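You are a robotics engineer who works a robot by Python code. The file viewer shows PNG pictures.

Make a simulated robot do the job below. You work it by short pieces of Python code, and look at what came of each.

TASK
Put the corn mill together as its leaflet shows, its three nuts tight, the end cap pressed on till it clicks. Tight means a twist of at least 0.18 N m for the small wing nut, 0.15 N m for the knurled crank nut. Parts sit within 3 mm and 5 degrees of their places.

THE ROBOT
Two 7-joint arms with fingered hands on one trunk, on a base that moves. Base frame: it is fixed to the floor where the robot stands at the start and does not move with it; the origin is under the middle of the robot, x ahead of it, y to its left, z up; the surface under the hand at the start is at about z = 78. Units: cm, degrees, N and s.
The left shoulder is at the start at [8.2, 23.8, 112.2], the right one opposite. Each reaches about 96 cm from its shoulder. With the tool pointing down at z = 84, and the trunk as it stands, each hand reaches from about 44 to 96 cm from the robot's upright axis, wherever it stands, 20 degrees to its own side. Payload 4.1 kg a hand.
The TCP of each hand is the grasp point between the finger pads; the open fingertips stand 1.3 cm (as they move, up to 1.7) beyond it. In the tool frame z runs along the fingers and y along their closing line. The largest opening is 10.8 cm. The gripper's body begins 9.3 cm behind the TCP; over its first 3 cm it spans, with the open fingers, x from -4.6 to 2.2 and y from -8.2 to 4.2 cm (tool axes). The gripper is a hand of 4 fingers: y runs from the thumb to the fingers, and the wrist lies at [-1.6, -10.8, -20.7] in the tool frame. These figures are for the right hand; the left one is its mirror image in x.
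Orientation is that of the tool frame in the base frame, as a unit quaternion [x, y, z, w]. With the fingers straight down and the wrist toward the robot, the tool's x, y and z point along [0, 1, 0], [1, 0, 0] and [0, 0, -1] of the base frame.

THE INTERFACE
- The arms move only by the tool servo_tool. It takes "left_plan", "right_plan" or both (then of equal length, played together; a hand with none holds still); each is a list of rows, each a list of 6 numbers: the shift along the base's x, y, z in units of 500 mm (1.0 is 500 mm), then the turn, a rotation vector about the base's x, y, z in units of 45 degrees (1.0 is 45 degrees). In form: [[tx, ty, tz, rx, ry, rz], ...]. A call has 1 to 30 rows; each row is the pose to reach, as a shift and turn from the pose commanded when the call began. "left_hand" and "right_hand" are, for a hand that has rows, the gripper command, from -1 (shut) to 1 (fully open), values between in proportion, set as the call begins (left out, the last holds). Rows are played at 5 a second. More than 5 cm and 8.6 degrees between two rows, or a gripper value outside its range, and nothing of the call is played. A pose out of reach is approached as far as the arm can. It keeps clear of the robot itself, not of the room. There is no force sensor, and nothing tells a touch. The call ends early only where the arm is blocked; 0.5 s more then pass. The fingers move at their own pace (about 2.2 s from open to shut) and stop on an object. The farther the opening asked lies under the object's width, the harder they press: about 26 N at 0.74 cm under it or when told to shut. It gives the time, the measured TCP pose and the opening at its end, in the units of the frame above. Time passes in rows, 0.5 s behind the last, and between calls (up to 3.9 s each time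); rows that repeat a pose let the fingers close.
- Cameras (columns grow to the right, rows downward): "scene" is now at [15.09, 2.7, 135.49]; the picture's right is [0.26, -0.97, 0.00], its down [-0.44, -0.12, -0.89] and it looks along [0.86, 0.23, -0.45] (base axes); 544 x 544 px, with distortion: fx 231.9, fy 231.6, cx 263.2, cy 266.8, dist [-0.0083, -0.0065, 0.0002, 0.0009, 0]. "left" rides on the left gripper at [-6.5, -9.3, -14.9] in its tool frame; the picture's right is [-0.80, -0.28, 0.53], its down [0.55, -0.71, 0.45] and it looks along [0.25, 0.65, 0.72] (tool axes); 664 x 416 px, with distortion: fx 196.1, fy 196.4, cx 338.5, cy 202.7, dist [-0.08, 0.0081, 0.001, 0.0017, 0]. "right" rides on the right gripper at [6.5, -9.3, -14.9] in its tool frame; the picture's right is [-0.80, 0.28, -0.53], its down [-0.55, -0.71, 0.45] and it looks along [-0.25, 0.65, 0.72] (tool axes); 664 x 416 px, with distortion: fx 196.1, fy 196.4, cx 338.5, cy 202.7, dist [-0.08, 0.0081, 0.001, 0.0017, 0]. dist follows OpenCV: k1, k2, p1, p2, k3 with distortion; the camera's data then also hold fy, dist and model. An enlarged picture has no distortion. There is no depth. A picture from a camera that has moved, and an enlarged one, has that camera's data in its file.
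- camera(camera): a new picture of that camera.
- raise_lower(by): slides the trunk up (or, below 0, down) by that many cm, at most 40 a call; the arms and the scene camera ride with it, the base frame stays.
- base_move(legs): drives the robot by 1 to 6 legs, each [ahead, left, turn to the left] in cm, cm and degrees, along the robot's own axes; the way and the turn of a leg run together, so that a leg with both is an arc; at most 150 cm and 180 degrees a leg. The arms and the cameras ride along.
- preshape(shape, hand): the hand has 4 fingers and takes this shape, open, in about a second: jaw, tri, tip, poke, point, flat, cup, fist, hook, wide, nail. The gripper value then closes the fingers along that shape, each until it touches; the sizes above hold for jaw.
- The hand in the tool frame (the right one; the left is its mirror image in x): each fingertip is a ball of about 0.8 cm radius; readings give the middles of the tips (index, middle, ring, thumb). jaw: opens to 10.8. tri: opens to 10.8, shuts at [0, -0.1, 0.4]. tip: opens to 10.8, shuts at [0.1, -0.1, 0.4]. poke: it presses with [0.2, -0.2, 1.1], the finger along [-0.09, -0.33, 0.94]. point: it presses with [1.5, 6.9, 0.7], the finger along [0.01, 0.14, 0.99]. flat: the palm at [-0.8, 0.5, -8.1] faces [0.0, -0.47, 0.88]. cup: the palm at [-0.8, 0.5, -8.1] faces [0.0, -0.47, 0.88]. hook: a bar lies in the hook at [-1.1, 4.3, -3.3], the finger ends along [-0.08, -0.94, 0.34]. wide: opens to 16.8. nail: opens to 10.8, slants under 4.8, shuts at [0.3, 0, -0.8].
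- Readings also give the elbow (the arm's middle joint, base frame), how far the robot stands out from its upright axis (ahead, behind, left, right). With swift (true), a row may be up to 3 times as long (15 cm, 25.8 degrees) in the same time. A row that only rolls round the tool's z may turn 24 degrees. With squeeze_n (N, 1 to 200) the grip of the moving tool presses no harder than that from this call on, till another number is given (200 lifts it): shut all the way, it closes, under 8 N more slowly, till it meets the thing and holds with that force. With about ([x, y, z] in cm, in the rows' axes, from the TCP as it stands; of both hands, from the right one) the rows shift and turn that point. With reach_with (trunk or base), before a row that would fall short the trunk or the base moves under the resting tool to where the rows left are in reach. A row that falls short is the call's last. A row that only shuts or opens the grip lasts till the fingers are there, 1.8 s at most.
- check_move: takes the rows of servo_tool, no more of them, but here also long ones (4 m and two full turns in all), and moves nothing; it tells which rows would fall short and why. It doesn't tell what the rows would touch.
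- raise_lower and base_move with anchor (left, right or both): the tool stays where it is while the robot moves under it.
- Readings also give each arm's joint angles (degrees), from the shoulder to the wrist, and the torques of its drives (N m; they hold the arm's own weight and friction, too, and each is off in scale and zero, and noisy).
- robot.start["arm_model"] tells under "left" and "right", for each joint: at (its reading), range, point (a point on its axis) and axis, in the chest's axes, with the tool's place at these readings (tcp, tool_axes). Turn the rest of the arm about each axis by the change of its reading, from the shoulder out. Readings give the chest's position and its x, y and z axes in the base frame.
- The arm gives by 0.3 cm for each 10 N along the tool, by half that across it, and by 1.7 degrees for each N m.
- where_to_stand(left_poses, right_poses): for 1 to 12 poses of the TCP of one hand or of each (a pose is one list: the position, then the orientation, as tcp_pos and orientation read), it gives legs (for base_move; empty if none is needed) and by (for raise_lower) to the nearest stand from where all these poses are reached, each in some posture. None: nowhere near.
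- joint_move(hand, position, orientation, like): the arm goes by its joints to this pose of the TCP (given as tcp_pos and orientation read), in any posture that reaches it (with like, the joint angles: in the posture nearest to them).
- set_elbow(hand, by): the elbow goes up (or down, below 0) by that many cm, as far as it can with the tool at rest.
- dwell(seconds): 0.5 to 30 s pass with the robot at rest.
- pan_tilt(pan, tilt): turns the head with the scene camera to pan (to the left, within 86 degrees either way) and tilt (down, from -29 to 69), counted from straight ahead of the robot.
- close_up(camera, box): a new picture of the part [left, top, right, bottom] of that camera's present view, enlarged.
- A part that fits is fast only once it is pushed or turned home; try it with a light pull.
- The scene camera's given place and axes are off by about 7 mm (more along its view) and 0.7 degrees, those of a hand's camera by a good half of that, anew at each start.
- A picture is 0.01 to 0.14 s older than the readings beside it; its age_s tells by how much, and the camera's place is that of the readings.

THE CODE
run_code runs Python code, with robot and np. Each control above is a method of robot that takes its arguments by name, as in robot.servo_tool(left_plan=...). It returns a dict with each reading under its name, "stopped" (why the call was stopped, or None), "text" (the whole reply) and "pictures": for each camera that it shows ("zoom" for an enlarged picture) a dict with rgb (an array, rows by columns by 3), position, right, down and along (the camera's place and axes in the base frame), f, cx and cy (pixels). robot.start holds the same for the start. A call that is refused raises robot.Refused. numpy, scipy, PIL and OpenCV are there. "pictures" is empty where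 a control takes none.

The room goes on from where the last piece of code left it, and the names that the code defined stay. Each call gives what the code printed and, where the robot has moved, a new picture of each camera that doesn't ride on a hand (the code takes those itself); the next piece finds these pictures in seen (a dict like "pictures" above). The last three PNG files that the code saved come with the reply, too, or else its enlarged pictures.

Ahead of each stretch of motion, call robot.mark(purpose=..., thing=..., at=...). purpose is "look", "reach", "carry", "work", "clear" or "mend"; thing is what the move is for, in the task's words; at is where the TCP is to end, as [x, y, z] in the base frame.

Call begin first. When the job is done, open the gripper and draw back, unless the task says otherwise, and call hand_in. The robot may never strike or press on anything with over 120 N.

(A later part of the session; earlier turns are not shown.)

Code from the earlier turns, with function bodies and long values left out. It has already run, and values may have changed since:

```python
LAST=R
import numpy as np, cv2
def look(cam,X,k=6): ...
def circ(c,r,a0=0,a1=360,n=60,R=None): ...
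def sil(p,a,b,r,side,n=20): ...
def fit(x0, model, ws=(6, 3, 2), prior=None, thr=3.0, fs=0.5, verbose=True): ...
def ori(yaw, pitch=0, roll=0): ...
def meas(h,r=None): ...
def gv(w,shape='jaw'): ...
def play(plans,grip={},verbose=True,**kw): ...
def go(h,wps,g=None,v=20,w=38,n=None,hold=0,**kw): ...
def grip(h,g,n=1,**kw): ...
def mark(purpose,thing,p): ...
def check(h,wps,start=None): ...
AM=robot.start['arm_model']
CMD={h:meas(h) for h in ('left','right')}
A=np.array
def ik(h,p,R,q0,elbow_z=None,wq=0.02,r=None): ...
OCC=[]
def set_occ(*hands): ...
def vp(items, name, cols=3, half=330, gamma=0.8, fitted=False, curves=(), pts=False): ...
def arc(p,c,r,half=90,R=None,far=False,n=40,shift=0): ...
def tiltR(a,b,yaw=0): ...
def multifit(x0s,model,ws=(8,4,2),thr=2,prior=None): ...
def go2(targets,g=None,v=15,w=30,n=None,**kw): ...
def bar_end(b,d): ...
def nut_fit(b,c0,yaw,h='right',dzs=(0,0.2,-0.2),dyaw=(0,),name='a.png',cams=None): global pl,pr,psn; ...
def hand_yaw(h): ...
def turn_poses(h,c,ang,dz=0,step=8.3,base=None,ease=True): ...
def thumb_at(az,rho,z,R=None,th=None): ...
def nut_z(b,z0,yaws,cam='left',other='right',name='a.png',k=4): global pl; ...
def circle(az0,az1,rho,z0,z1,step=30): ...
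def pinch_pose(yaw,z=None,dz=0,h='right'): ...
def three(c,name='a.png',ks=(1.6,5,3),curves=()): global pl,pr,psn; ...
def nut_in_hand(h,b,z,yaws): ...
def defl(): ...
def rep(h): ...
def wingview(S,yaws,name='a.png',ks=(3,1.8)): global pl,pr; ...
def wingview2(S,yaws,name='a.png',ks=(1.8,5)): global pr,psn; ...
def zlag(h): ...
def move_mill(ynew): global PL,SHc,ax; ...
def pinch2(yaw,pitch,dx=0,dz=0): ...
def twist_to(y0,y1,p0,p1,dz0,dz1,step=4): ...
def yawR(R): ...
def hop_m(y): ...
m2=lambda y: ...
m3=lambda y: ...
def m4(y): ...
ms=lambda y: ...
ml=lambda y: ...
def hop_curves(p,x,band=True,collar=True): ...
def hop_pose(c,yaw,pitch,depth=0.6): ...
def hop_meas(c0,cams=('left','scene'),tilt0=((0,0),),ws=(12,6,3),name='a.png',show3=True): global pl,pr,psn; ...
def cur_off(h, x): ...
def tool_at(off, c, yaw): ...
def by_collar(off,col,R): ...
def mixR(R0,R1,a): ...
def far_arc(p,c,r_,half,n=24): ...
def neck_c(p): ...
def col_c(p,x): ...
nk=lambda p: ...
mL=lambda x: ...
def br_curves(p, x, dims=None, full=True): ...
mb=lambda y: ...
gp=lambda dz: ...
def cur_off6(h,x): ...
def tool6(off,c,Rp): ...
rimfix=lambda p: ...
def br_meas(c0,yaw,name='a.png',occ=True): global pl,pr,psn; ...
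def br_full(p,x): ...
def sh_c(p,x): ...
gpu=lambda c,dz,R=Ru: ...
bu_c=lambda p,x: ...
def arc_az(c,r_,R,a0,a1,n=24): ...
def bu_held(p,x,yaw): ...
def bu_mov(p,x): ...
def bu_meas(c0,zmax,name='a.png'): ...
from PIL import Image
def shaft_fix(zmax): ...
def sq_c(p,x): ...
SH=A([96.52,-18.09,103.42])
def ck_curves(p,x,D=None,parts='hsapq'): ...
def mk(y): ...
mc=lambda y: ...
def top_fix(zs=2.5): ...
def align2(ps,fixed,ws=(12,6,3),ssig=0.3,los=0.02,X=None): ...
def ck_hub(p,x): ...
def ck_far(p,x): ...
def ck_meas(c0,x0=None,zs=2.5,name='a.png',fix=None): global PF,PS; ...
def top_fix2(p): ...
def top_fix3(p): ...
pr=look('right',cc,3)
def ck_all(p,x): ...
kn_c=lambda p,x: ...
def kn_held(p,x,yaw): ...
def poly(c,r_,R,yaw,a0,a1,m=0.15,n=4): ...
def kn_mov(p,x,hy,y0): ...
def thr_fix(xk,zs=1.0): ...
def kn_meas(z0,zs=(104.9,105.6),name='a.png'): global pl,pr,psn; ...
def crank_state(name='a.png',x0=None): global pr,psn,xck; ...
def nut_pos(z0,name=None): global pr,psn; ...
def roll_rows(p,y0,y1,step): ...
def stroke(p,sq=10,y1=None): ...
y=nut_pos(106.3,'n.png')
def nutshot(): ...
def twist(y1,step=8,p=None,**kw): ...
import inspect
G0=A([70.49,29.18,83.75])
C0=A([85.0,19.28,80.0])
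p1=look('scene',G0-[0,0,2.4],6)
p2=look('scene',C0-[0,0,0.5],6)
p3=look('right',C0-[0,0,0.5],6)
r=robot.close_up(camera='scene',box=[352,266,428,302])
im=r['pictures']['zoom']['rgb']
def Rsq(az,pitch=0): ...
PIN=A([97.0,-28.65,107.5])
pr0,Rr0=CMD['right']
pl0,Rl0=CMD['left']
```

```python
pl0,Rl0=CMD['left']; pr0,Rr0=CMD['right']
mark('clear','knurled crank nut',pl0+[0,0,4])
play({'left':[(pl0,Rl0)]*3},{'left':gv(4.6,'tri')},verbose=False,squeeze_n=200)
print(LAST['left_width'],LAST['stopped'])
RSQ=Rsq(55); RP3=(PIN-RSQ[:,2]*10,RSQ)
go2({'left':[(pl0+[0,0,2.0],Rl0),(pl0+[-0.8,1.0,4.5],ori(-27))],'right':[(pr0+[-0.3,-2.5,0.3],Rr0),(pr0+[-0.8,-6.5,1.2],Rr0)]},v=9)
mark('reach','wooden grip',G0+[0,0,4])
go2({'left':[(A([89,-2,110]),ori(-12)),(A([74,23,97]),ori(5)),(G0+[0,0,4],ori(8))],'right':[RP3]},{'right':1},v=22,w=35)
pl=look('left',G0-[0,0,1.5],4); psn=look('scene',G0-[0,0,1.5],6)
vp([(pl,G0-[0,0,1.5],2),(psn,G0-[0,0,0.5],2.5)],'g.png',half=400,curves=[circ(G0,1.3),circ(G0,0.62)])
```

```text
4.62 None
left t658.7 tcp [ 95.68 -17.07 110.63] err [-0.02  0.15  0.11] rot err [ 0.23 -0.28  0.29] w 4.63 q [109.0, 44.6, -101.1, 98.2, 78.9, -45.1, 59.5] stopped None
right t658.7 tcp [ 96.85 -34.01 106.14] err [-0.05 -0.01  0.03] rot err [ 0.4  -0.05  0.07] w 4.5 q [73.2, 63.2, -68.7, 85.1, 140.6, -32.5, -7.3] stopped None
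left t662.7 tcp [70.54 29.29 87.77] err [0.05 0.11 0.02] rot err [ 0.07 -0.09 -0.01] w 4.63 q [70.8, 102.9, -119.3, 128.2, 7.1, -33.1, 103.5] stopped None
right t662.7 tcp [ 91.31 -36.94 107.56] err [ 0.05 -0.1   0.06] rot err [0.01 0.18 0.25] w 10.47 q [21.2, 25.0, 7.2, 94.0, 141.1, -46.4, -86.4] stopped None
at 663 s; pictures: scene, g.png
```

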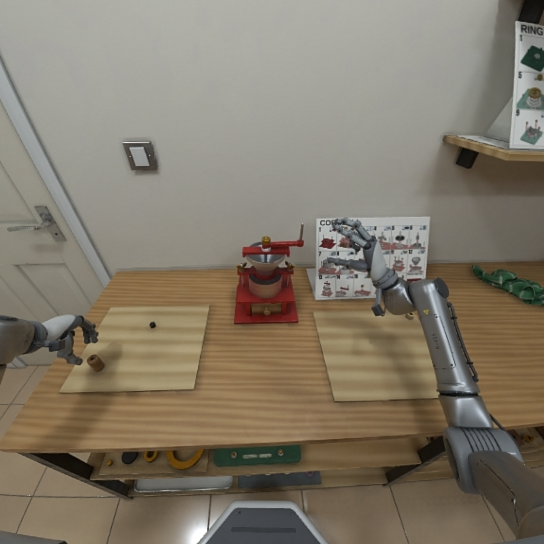

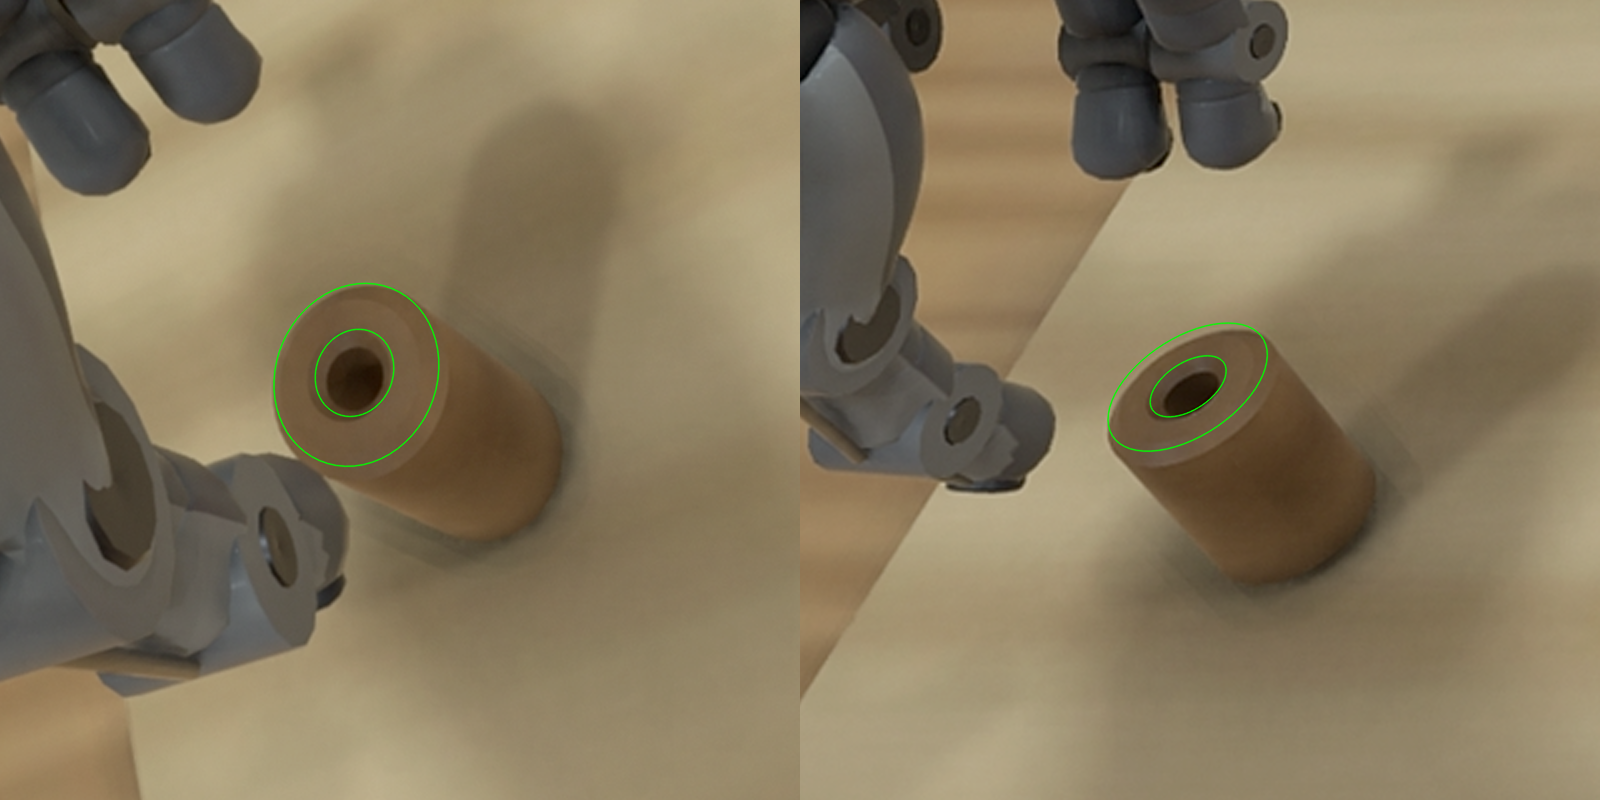

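```python
print(LAST['right_elbow'],LAST['left_elbow'])
OCC.clear(); set_occ('left')
def gr_c(p,x,d):
    c=A(x[:3]); R=tiltR(x[3],x[4]); z=R[:,2]; ro,rc,rb,h=d
    return [circ(c,rc,R=R,n=30),circ(c-z*0.2,rb,R=R,n=24),arc(p,c-z*(h-0.15),ro,60,R,n=24),far_arc(p,c-z*0.15,ro,50,R,n=20)]+[sil(p,c-z*0.6,c-z*(h-0.6),ro,s) for s in (1,-1)]
y=multifit([[70.45,29.22,83.75,1.32,0.63,0.43,5.0]],lambda y:[(p,c) for p in (pl,psn) for c in gr_c(p,[*y[:3],0,0],y[3:])],ws=(8,4,2))
GD=y[3:]; G1=y[:3]
vp([(pl,G0-[0,0,1.5],2.6),(psn,G0-[0,0,1.5],3.2)],'g.png',half=400,fitted=True)
OCC.clear()
pr=look('right',PIN,2.5); p2=look('scene',SH+[0,-4,2],6)
vp([(pr,A([96.8,-25,105]),1.0),(p2,SH+[0,-4,2],2.2)],'c.png',half=450)
r=robot.close_up(camera='scene',box=[352,215,432,295]); im=r['pictures']['zoom']['rgb']
Image.fromarray(im).resize((im.shape[1]*2,im.shape[0]*2),Image.LANCZOS).save('lf.png')
```

```text
[64.94, -35.83, 89.95] [18.55, 53.43, 130.1]
Traceback (most recent call last):
  File "code294", line 6, in <module>
    y=multifit([[70.45,29.22,83.75,1.32,0.63,0.43,5.0]],lambda y:[(p,c) for p in (pl,psn) for c in gr_c(p,[*y[:3],0,0],y[3:])],ws=(8,4,2))
  File "code121", line 12, in multifit
    x=fit(x0,model,ws=ws,thr=thr,verbose=False,prior=prior); s=score(model,x)
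  File "code294", line 6, in <lambda>
    y=multifit([[70.45,29.22,83.75,1.32,0.63,0.43,5.0]],lambda y:[(p,c) for p in (pl,psn) for c in gr_c(p,[*y[:3],0,0],y[3:])],ws=(8,4,2))
                                                                                                   ~~~~^^^^^^^^^^^^^^^^^^^^^^
  File "code294", line 5, in gr_c
    return [circ(c,rc,R=R,n=30),circ(c-z*0.2,rb,R=R,n=24),arc(p,c-z*(h-0.15),ro,60,R,n=24),far_arc(p,c-z*0.15,ro,50,R,n=20)]+[sil(p,c-z*0.6,c-z*(h-0.6),ro,s) for s in (1,-1)]
                                                                                           ~~~~~~~^^^^^^^^^^^^^^^^^^^^^^^^^
TypeError: far_arc() got multiple values for argument 'n'
at 663 s; pictures: none, as the robot has not moved
```

```python
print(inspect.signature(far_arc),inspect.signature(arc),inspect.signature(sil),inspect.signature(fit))
def gr_c(p,x,d):
    c=A(x[:3]); R=tiltR(x[3],x[4]); z=R[:,2]; ro,rc,rb,h=d
    return [circ(c,rc,R=R,n=30),circ(c-z*0.2,rb,R=R,n=24),arc(p,c-z*(h-0.15),ro,60,R,n=24)]+[sil(p,c-z*0.6,c-z*(h-0.6),ro,s) for s in (1,-1)]
set_occ('left')
y=multifit([[70.45,29.22,83.75,1.32,0.63,0.43,5.0]],lambda y:[(p,c) for p in (pl,psn) for c in gr_c(p,[*y[:3],0,0],y[3:])],ws=(8,4,2))
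GD=y[3:]; G1=y[:3]
vp([(pl,G0-[0,0,1.5],2.6),(psn,G0-[0,0,1.5],3.2)],'g.png',half=400,fitted=True)
OCC.clear()
pr=look('right',PIN,2.5); p2=look('scene',SH+[0,-4,2],6)
vp([(pr,A([96.8,-25,105]),1.0),(p2,SH+[0,-4,2],2.2)],'c.png',half=450)
r=robot.close_up(camera='scene',box=[352,215,432,295]); im=r['pictures']['zoom']['rgb']
Image.fromarray(im).resize((im.shape[1]*2,im.shape[0]*2),Image.LANCZOS).save('lf.png')
```

```text
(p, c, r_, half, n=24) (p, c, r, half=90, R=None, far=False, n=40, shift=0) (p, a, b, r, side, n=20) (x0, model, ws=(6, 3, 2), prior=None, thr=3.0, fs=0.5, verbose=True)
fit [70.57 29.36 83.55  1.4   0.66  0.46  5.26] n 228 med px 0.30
at 663 s; pictures: g.png, c.png, lf.png
```

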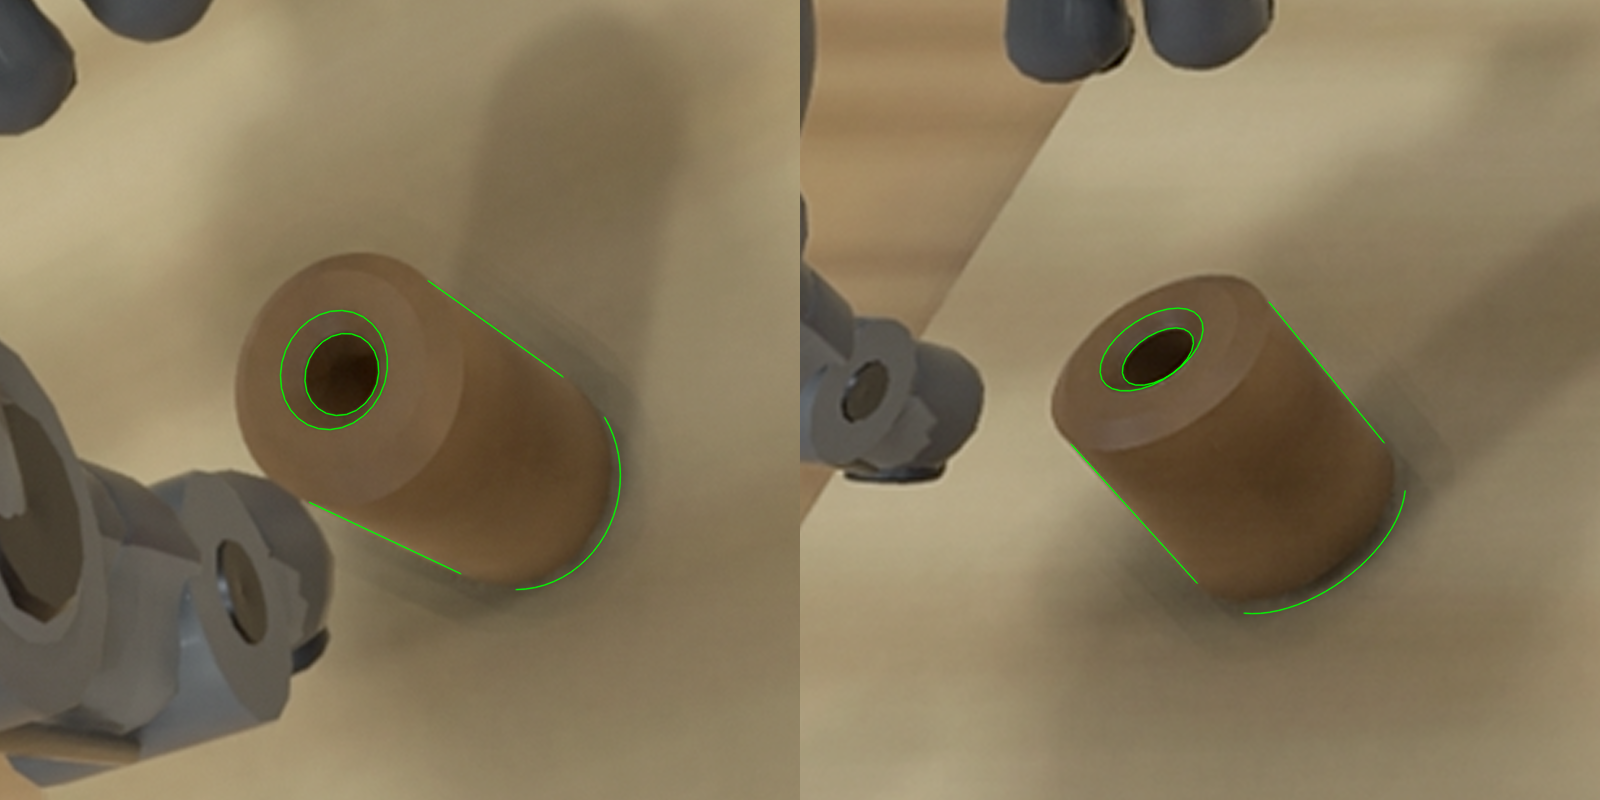

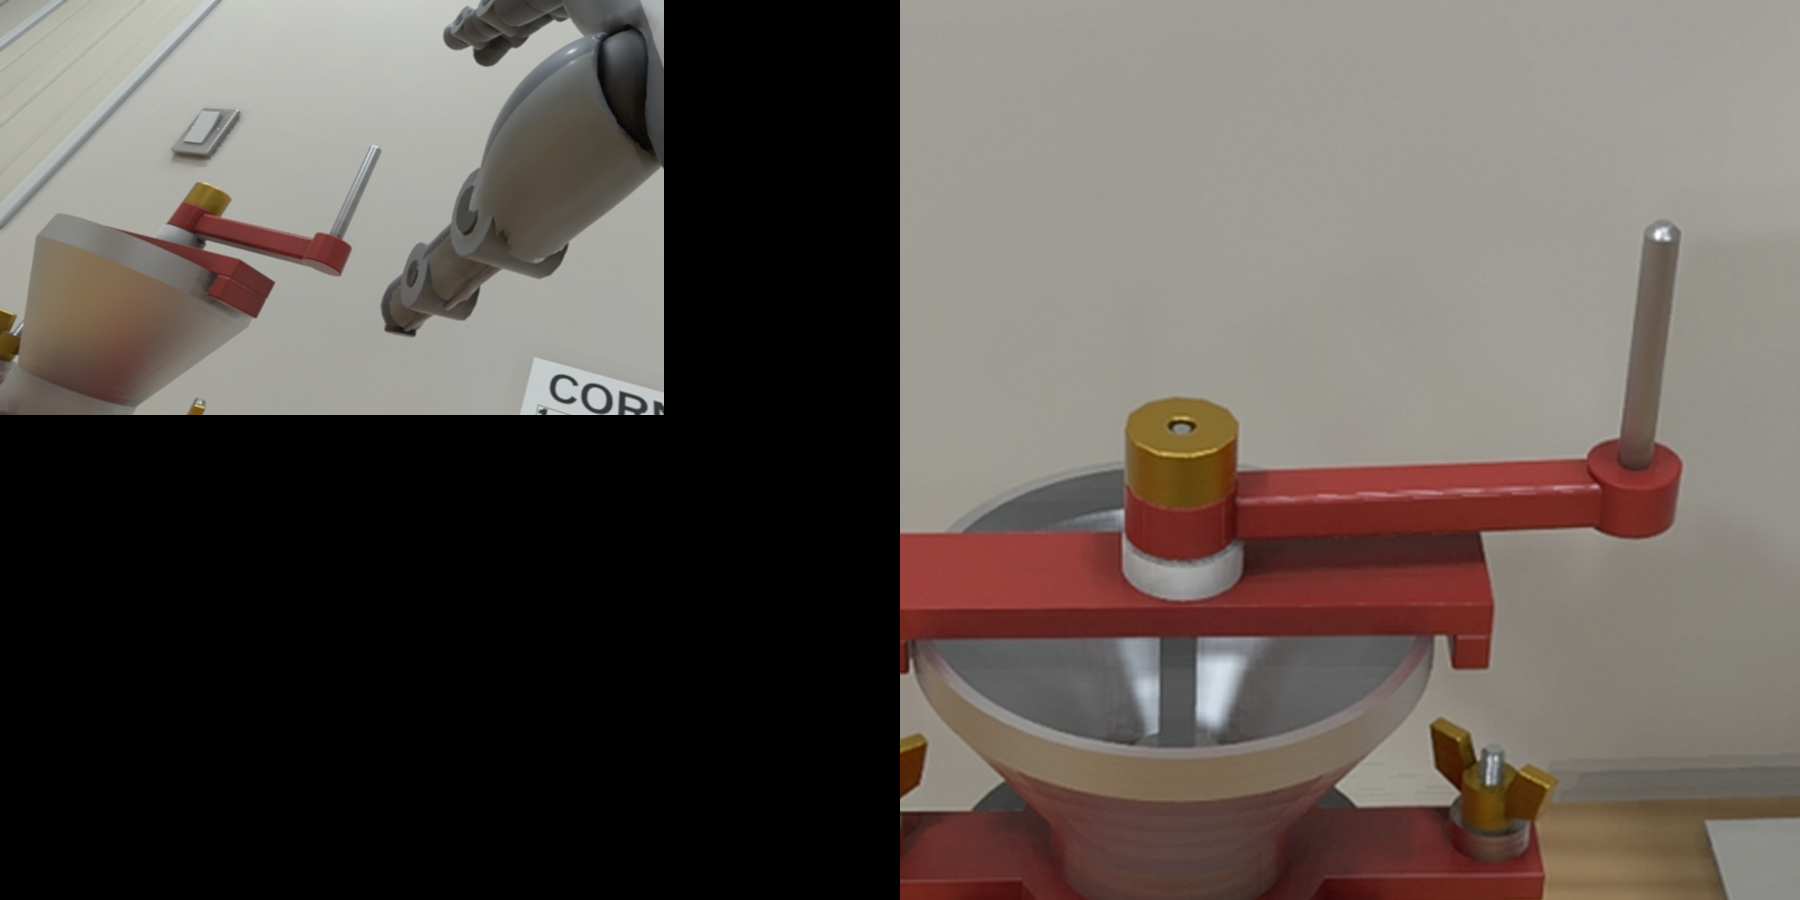

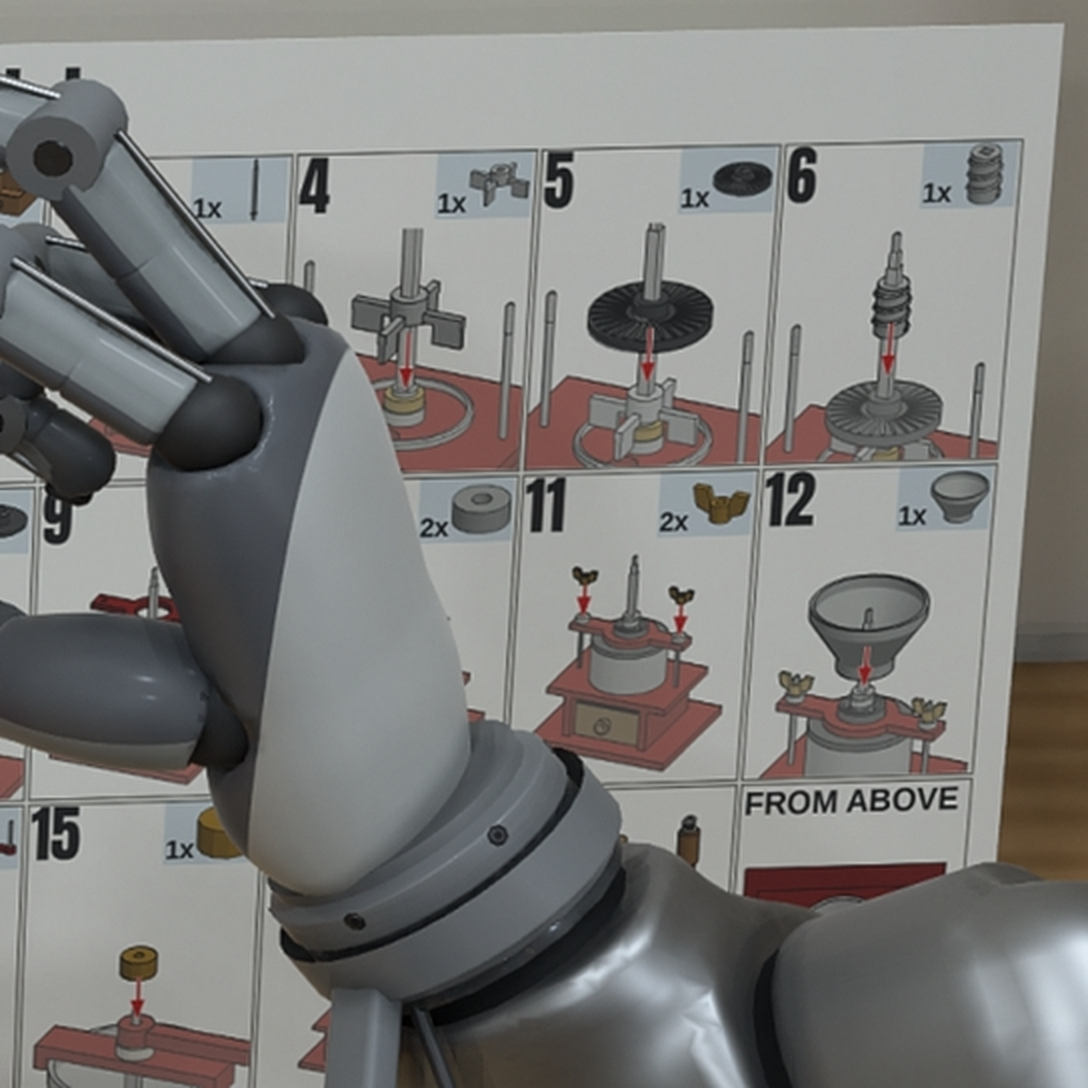

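```python
G1=A([70.47,29.27,83.78]); Rg=ori(8)
pg=G1+[-0.08,-0.08,-0.65]
mark('reach','wooden grip',pg)
go('left',[(pg,Rg)],g=gv(4.2,'tri'),v=6)
print(meas('left')[0]-G1)
grip('left',-1,n=3,squeeze_n=12); rep('left')
pl=look('left',G1-[0,0,1.5],4); psn=look('scene',G1-[0,0,1.5],6)
set_occ('left')
GD=A([1.38,0.65,0.455,5.0])
xg=multifit([[*G1,0,0]],lambda y:[(p,c) for p in (pl,psn) for c in gr_c(p,y,GD)],ws=(8,4,2))
vp([(pl,G0-[0,0,1.5],2.2),(psn,G0-[0,0,1.5],3.2)],'g.png',half=400,fitted=True)
```

```text
left t664.1 tcp [70.36 29.37 83.21] err [-0.03  0.18  0.08] rot err [ 0.07 -0.09 -0.01] w 4.19 q [65.5, 97.5, -120.2, 122.5, -4.3, -32.2, 114.9] stopped None
[-0.11  0.1  -0.57]
left t666.4 tcp [70.35 29.33 83.24] err [-0.04  0.14  0.11] rot err [ 0.07 -0.09 -0.01] w 1.68 q [65.6, 97.5, -120.2, 122.5, -4.3, -32.3, 114.9] stopped None
 yaw 8 w 1.68 [[-0.97, 1.31, 0.44], [0.96, 1.46, 0.43], [0.11, -2.07, 0.31]] tq [0.19, -0.51, -0.4, 0.11]
fit [70.51 29.44 83.46 -1.71  2.09] n 184 med px 0.50
at 666 s; pictures: scene, g.png
```

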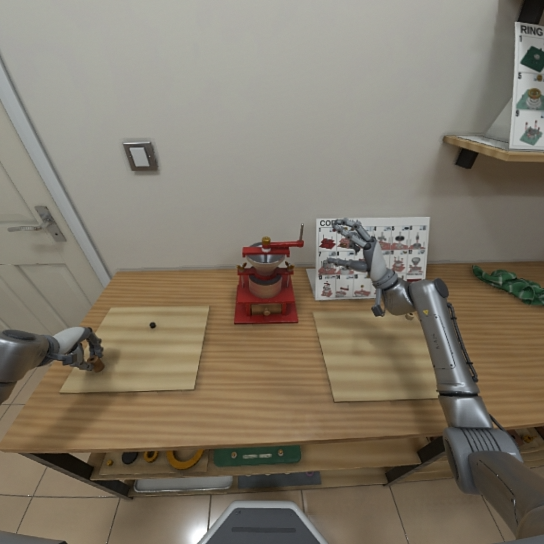

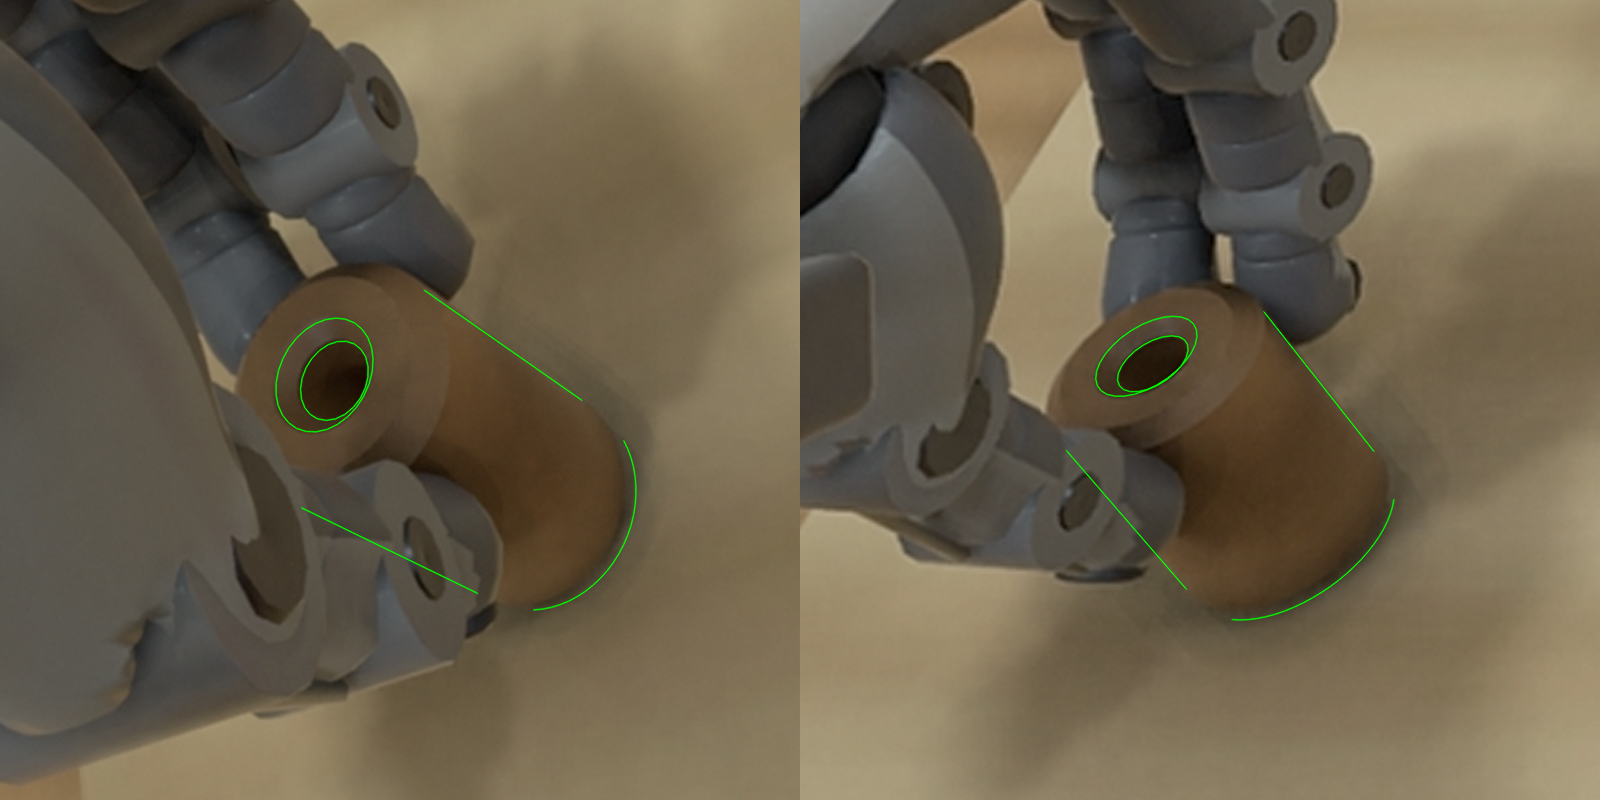

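```python
OCC.clear()
pr=look('right',A([97,-28.65,107]),4); p2=look('scene',A([97,-26,106]),6)
def pin_c(p,x):
    c=A(x[:3]); R=tiltR(x[3],x[4]); z=R[:,2]   # c = top of the pin's hub
    out=[sil(p,c+z*1.2,c+z*5.3,0.39,s) for s in (1,-1)]
    o,_=p.pose()
    if o[2]>c[2]: out+=[circ(c,1.09,R=R,n=40),arc(p,c-z*1.38,1.09,60,R,n=20)]
    else: out+=[arc(p,c,1.09,60,R,n=20),arc(p,c-z*1.38,1.09,80,R,far=True,n=20)]
    return out+[max([sil(p,c-z*1.2,c-z*0.3,1.09,s) for s in (1,-1)],key=lambda q:(q[0]-c)@A([0,-1,0]))]
xp=multifit([[97.0+d,-28.7,104.55,0.5,0.3] for d in (-0.3,0,0.3)],lambda y:[(p,c) for p in (pr,p2) for c in pin_c(p,y)],ws=(10,5,2))
vp([(pr,A([97,-28.65,107]),2),(p2,A([97,-28.65,107]),4)],'c.png',half=400,fitted=True)
PT=xp[:3]+tiltR(xp[3],xp[4])[:,2]*6.05; print('pin top',PT)
ph=A([PT[0],PT[1]-0.05,PT[2]+1.3+5-0.55]); Rh=ori(-8)
mark('carry','wooden grip',ph)
go('left',[(pg+[0,0,4],Rg),(A([76,22,101]),ori(6)),(A([90,-8,116.5]),ori(-2)),(ph+[-1,3,0.6],ori(-7)),(ph,Rh)],v=22,w=35)
cc=PT+[0,0,2.5]
pr=look('right',cc,4); psn=look('scene',cc,6); pl=look('left',cc,3.5)
vp([(pr,cc,2),(psn,cc,3.5),(pl,cc,1.6)],'g.png',half=330)
```

```text
fit [ 97.37 -28.72 104.66   0.06   0.43] n 207 med px 0.27
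pin top [ 97.41 -28.72 110.71]
left t671.7 tcp [ 97.31 -28.69 116.49] err [-0.1   0.08  0.03] rot err [ 0.12 -0.2   0.05] w 1.6 q [114.6, 25.7, -95.4, 78.5, 83.3, -62.7, 74.4] stopped None
at 672 s; pictures: scene, c.png, g.png
```

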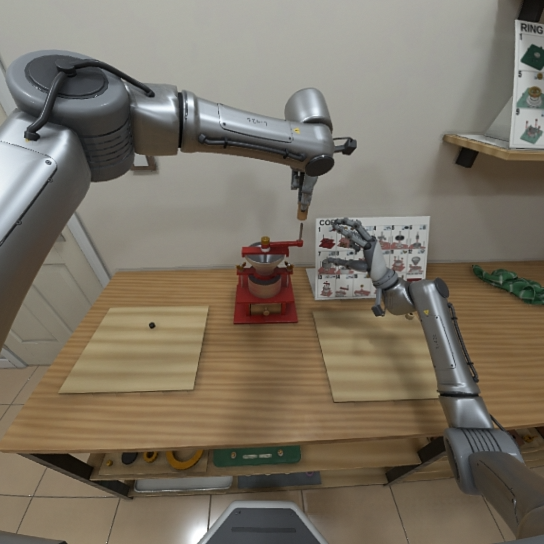

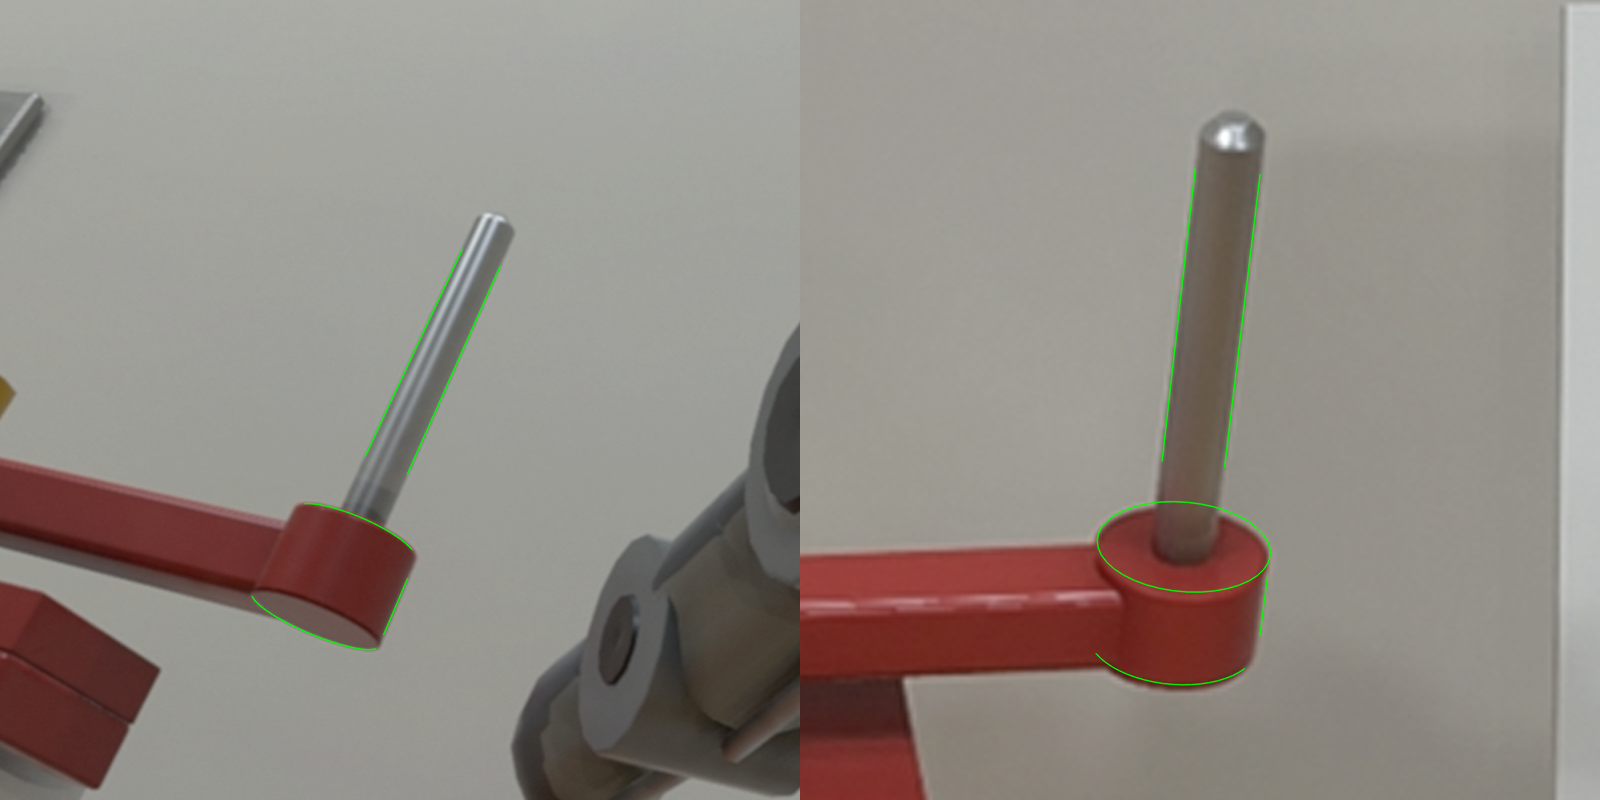

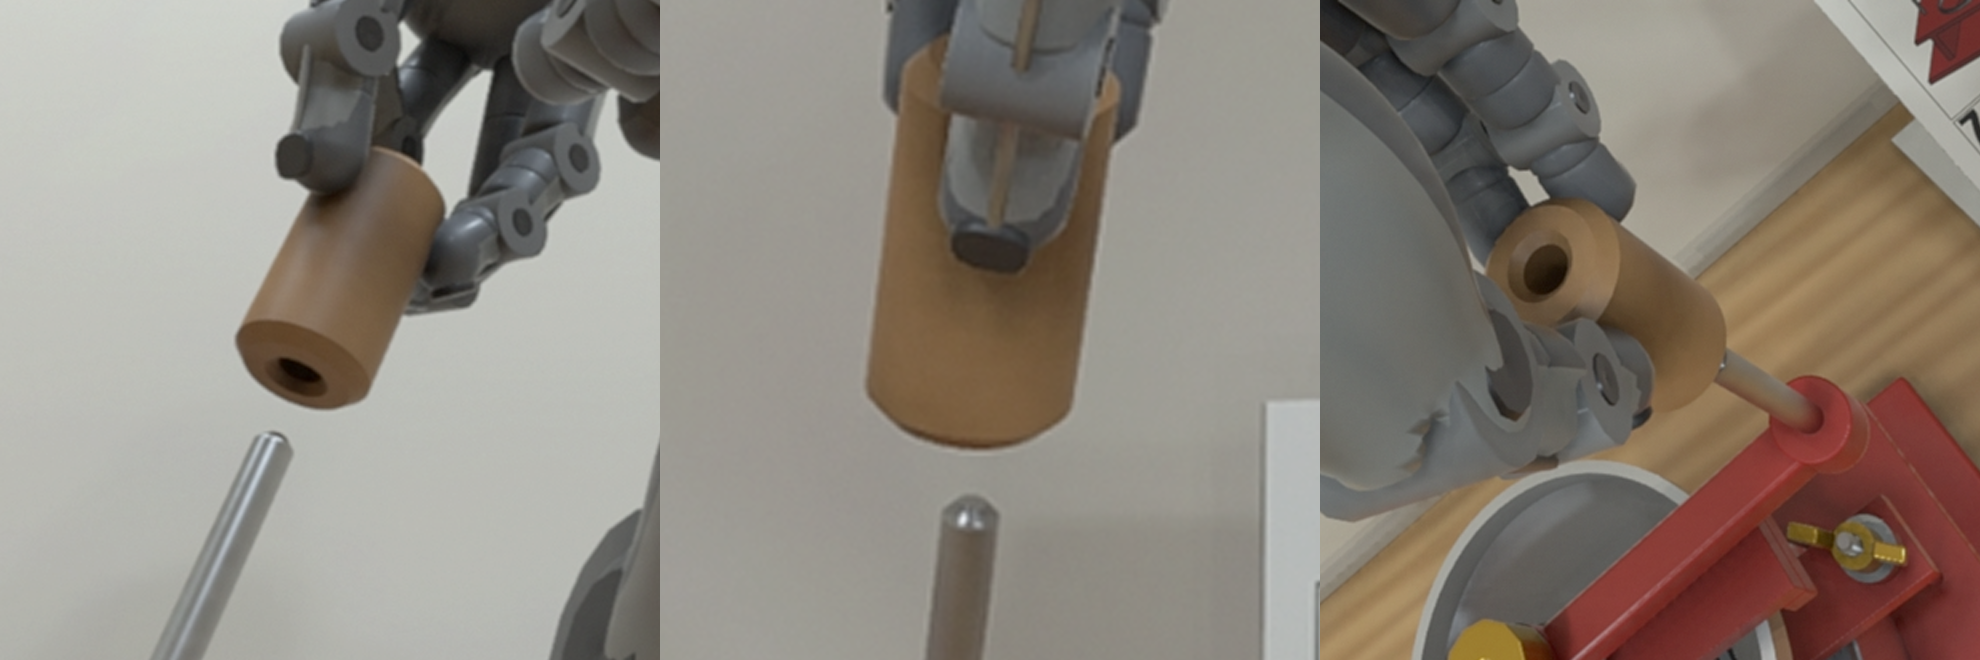

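```python
def pin_t(p,x,lo=1.2,hi=5.5):
    c=A(x[:3]); R=tiltR(x[3],x[4]); z=R[:,2]
    return [sil(p,c+z*lo,c+z*hi,0.39,s,n=30) for s in (1,-1)]
def gr_b(p,x,d=None):
    # x[:3] = centre of the grip's lower face
    ro,rc,rb,h=GD if d is None else d
    c=A(x[:3]); R=tiltR(x[3],x[4]); z=R[:,2]; o,_=p.pose()
    out=[sil(p,c+z*0.4,c+z*3.0,ro,s) for s in (1,-1)]
    if o[2]<c[2]: out+=[circ(c,rc,R=R,n=30),circ(c+z*0.2,rb,R=R,n=24)]
    else: out+=[arc(p,c+z*0.2,ro,75,R,n=24)]
    return out
def gr_meas(x0,name='g.png',fitpin=True,lo=1.2,hi=5.5):
    global pr,psn,xp,xg
    cc=PT+[0,0,0.5]; pr=look('right',cc,3.3); psn=look('scene',cc,6); OCC.clear(); set_occ('left'); 
    if fitpin: xp=multifit([xp],lambda y:[(p,c) for p in (pr,psn) for c in pin_t(p,y,lo,hi)+pin_c(p,y)[2:]],ws=(8,4,2))
    xg=multifit([A(x0)+[0,0,d,0,0] for d in (0,-0.2,0.2)],lambda y:[(p,c) for p in (pr,psn) for c in gr_b(p,y)],ws=(10,5,2))
    vp([(pr,cc,2),(psn,cc,3.5)],name,half=400,curves=[],fitted=True)
    z=tiltR(xp[3],xp[4])[:,2]; top=xp[:3]+z*6.05; d=xg[:3]-top; print('pin top',top,'rel',d,'lateral',d-z*(d@z),'tilt',xg[3:]-xp[3:])
gr_meas([97.4,-28.7,112.0,0,0])
```

```text
fit [ 97.31 -28.67 104.59   0.51  -0.12] n 257 med px 0.21
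Traceback (most recent call last):
  File "code298", line 19, in <module>
    gr_meas([97.4,-28.7,112.0,0,0])
    ~~~~~~~^^^^^^^^^^^^^^^^^^^^^^^^
  File "code298", line 16, in gr_meas
    xg=multifit([A(x0)+[0,0,d,0,0] for d in (0,-0.2,0.2)],lambda y:[(p,c) for p in (pr,psn) for c in gr_b(p,y)],ws=(10,5,2))
  File "code121", line 12, in multifit
    x=fit(x0,model,ws=ws,thr=thr,verbose=False,prior=prior); s=score(model,x)
ValueError: operands could not be broadcast together with shapes (30,2) (24,2)
at 672 s; pictures: 1843_zoom.png, 1844_zoom.png
```

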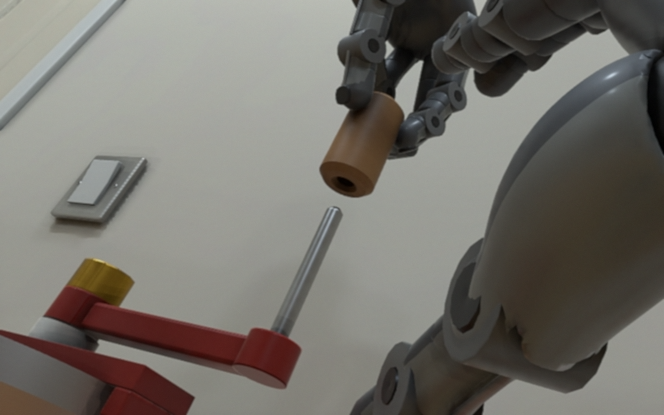

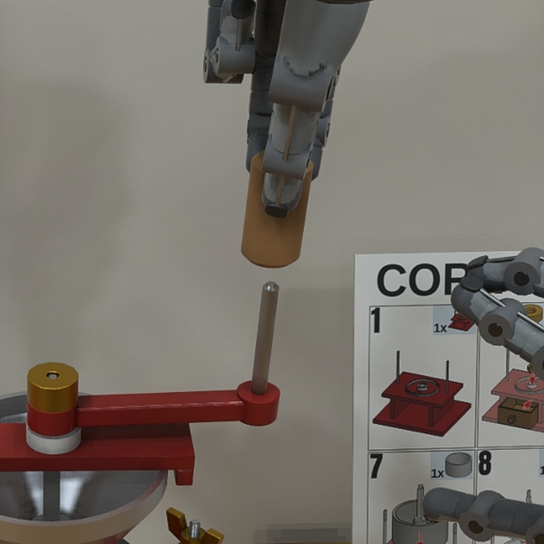

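```python
def gr_b(p,x,d=None):
    ro,rc,rb,h=GD if d is None else d
    c=A(x[:3]); R=tiltR(x[3],x[4]); z=R[:,2]; o,_=p.pose()
    out=[sil(p,c+z*0.4,c+z*3.0,ro,s) for s in (1,-1)]
    if o[2]<103: out+=[circ(c,rc,R=R,n=30),circ(c+z*0.2,rb,R=R,n=24),arc(p,c+z*0.22,ro,60,R,n=24)]
    else: out+=[arc(p,c+z*0.22,ro,75,R,n=24)]
    return out
def gr_meas(x0,name='g.png',fitpin=True,lo=1.2,hi=5.5):
    global pr,psn,xp,xg
    cc=PT+[0,0,0.5]; pr=look('right',cc,3.3); psn=look('scene',cc,6); OCC.clear(); set_occ('left'); OCC[:]=[(a_,b_,r_*0.9) for a_,b_,r_ in OCC]
    if fitpin: xp=multifit([xp],lambda y:[(p,c) for p in (pr,psn) for c in pin_t(p,y,lo,hi)+pin_c(p,y)[2:]],ws=(8,4,2))
    x0=A(x0,float)
    xg=multifit([x0+[e,0,d,0,0] for d in (0,-0.2,0.2) for e in (0,-0.2,0.2)],lambda y:[(p,c) for p in (pr,psn) for c in gr_b(p,y)],ws=(10,5,2),prior=lambda y:(y-x0)/A([1,1,1,8,8]))
    vp([(pr,cc,2),(psn,cc,3.5)],name,half=400,curves=[],fitted=True)
    z=tiltR(xp[3],xp[4])[:,2]; top=xp[:3]+z*6.05; d=xg[:3]-top; print('pin top',top,'rel',d,'lateral',d-z*(d@z),'tilt',xg[3:]-xp[3:])
gr_meas([97.4,-28.7,112.0,0,0])
```

```text
fit [ 97.31 -28.67 104.59   0.5   -0.12] n 257 med px 0.21
fit [ 97.3  -28.52 112.04   0.53   0.93] n 182 med px 0.31
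pin top [ 97.3  -28.72 110.64] rel [-0.   0.2  1.4] lateral [0.   0.21 0.  ] tilt [0.02 1.05]
at 672 s; pictures: g.png
```

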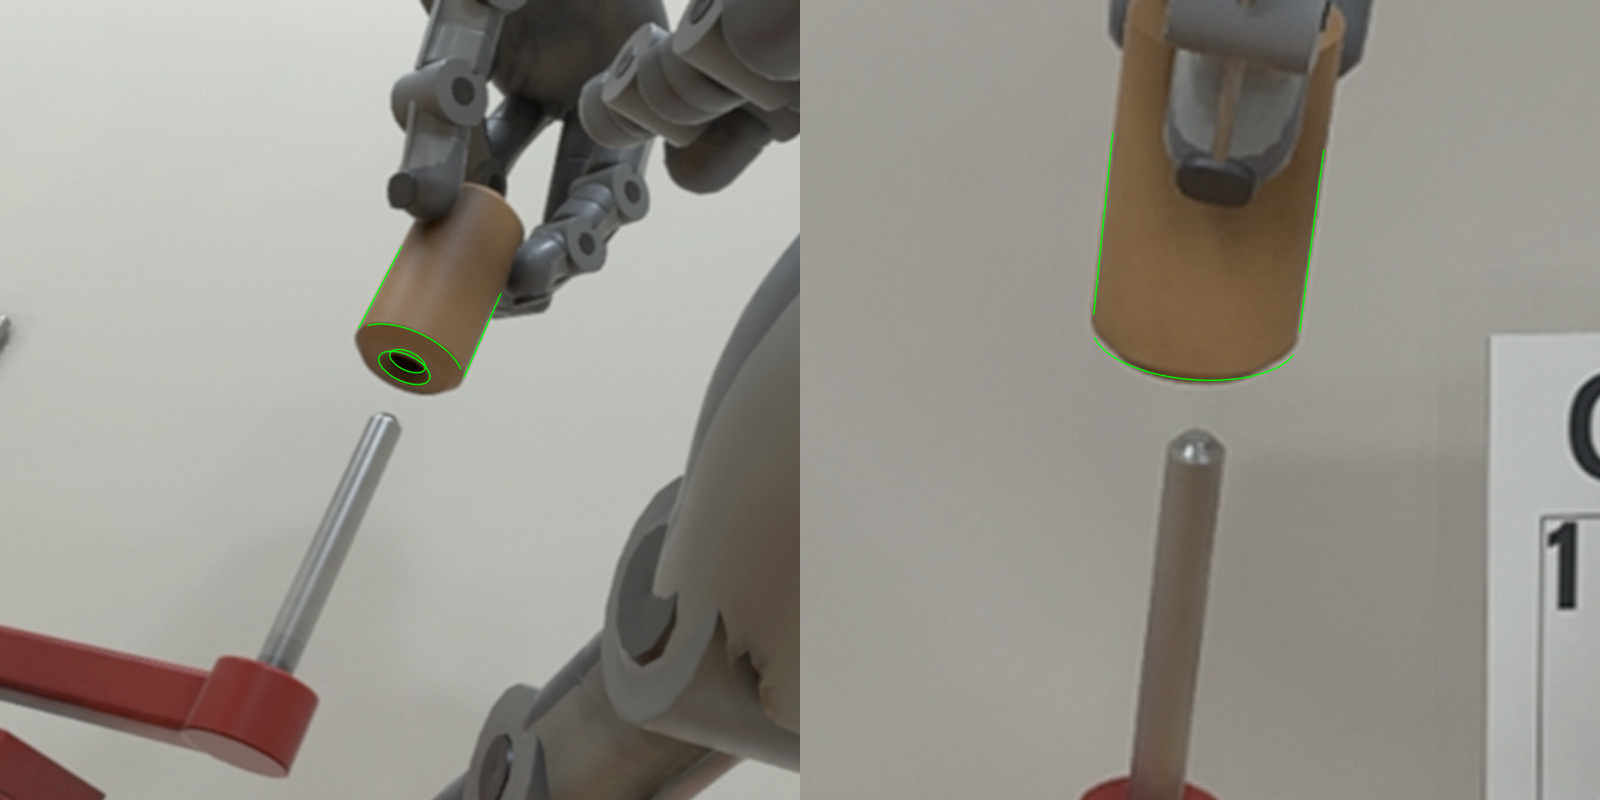

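```python
off=cur_off('left',xg); zp=tiltR(xp[3],xp[4])[:,2]; PT=xp[:3]+zp*6.05
mark('carry','wooden grip',tool_at(off,PT-zp*6.0,-8)[0])
go('left',[tool_at(off,PT+zp*0.5,-8),tool_at(off,PT-zp*1.5,-8)],v=2.5)
gr_meas([*(PT-zp*1.5),0,0],hi=3.6)
```

```text
left t673.6 tcp [ 97.32 -28.82 113.56] err [-0.03  0.1  -0.01] rot err [0.38 0.04 0.05] w 1.72 q [113.0, 25.6, -97.5, 80.8, 80.0, -60.1, 78.3] stopped None
fit [ 97.31 -28.63 104.6    0.53  -0.14] n 256 med px 0.18
fit [ 97.31 -28.6  109.08   0.97   0.24] n 184 med px 0.27
pin top [ 97.29 -28.69 110.65] rel [ 0.02  0.08 -1.57] lateral [0.02 0.07 0.  ] tilt [0.43 0.38]
at 674 s; pictures: scene, g.png
```

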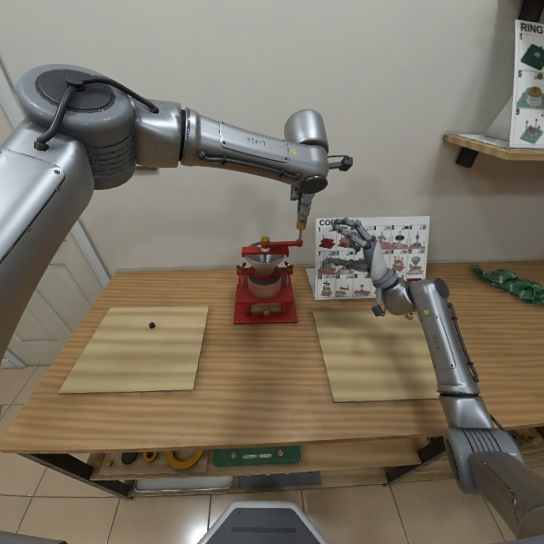

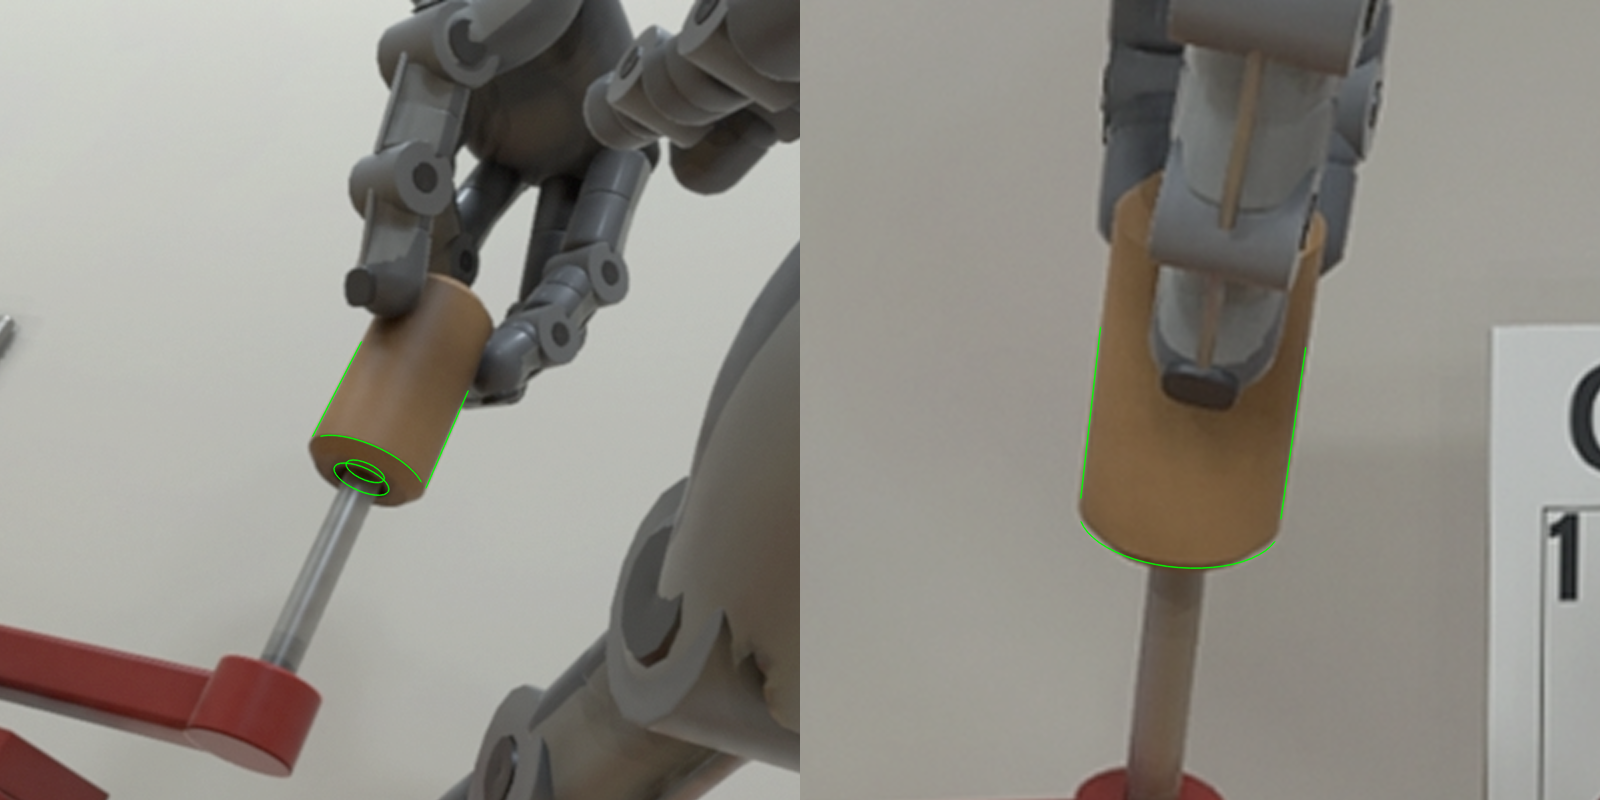

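```python
go('left',[tool_at(off,xp[:3]+zp*0.12+[0,-0.08,0],-8)],v=4)
xh=xp.copy()
cc=PT-[0,0,3]; pr=look('right',cc,3.3); psn=look('scene',cc,6); pl=look('left',PT,4)
OCC.clear(); set_occ('left'); OCC[:]=[(a_,b_,r_*0.9) for a_,b_,r_ in OCC]
vp([(pr,cc,2),(psn,cc,3.5),(pl,PT-[0,0,2],1.6)],'g.png',half=330)
```

```text
left t675.5 tcp [ 97.39 -28.83 109.17] err [0.04 0.1  0.02] rot err [0.38 0.04 0.05] w 1.72 q [110.3, 24.8, -100.1, 82.6, 75.6, -57.6, 82.5] stopped None
at 675 s; pictures: scene, g.png
```

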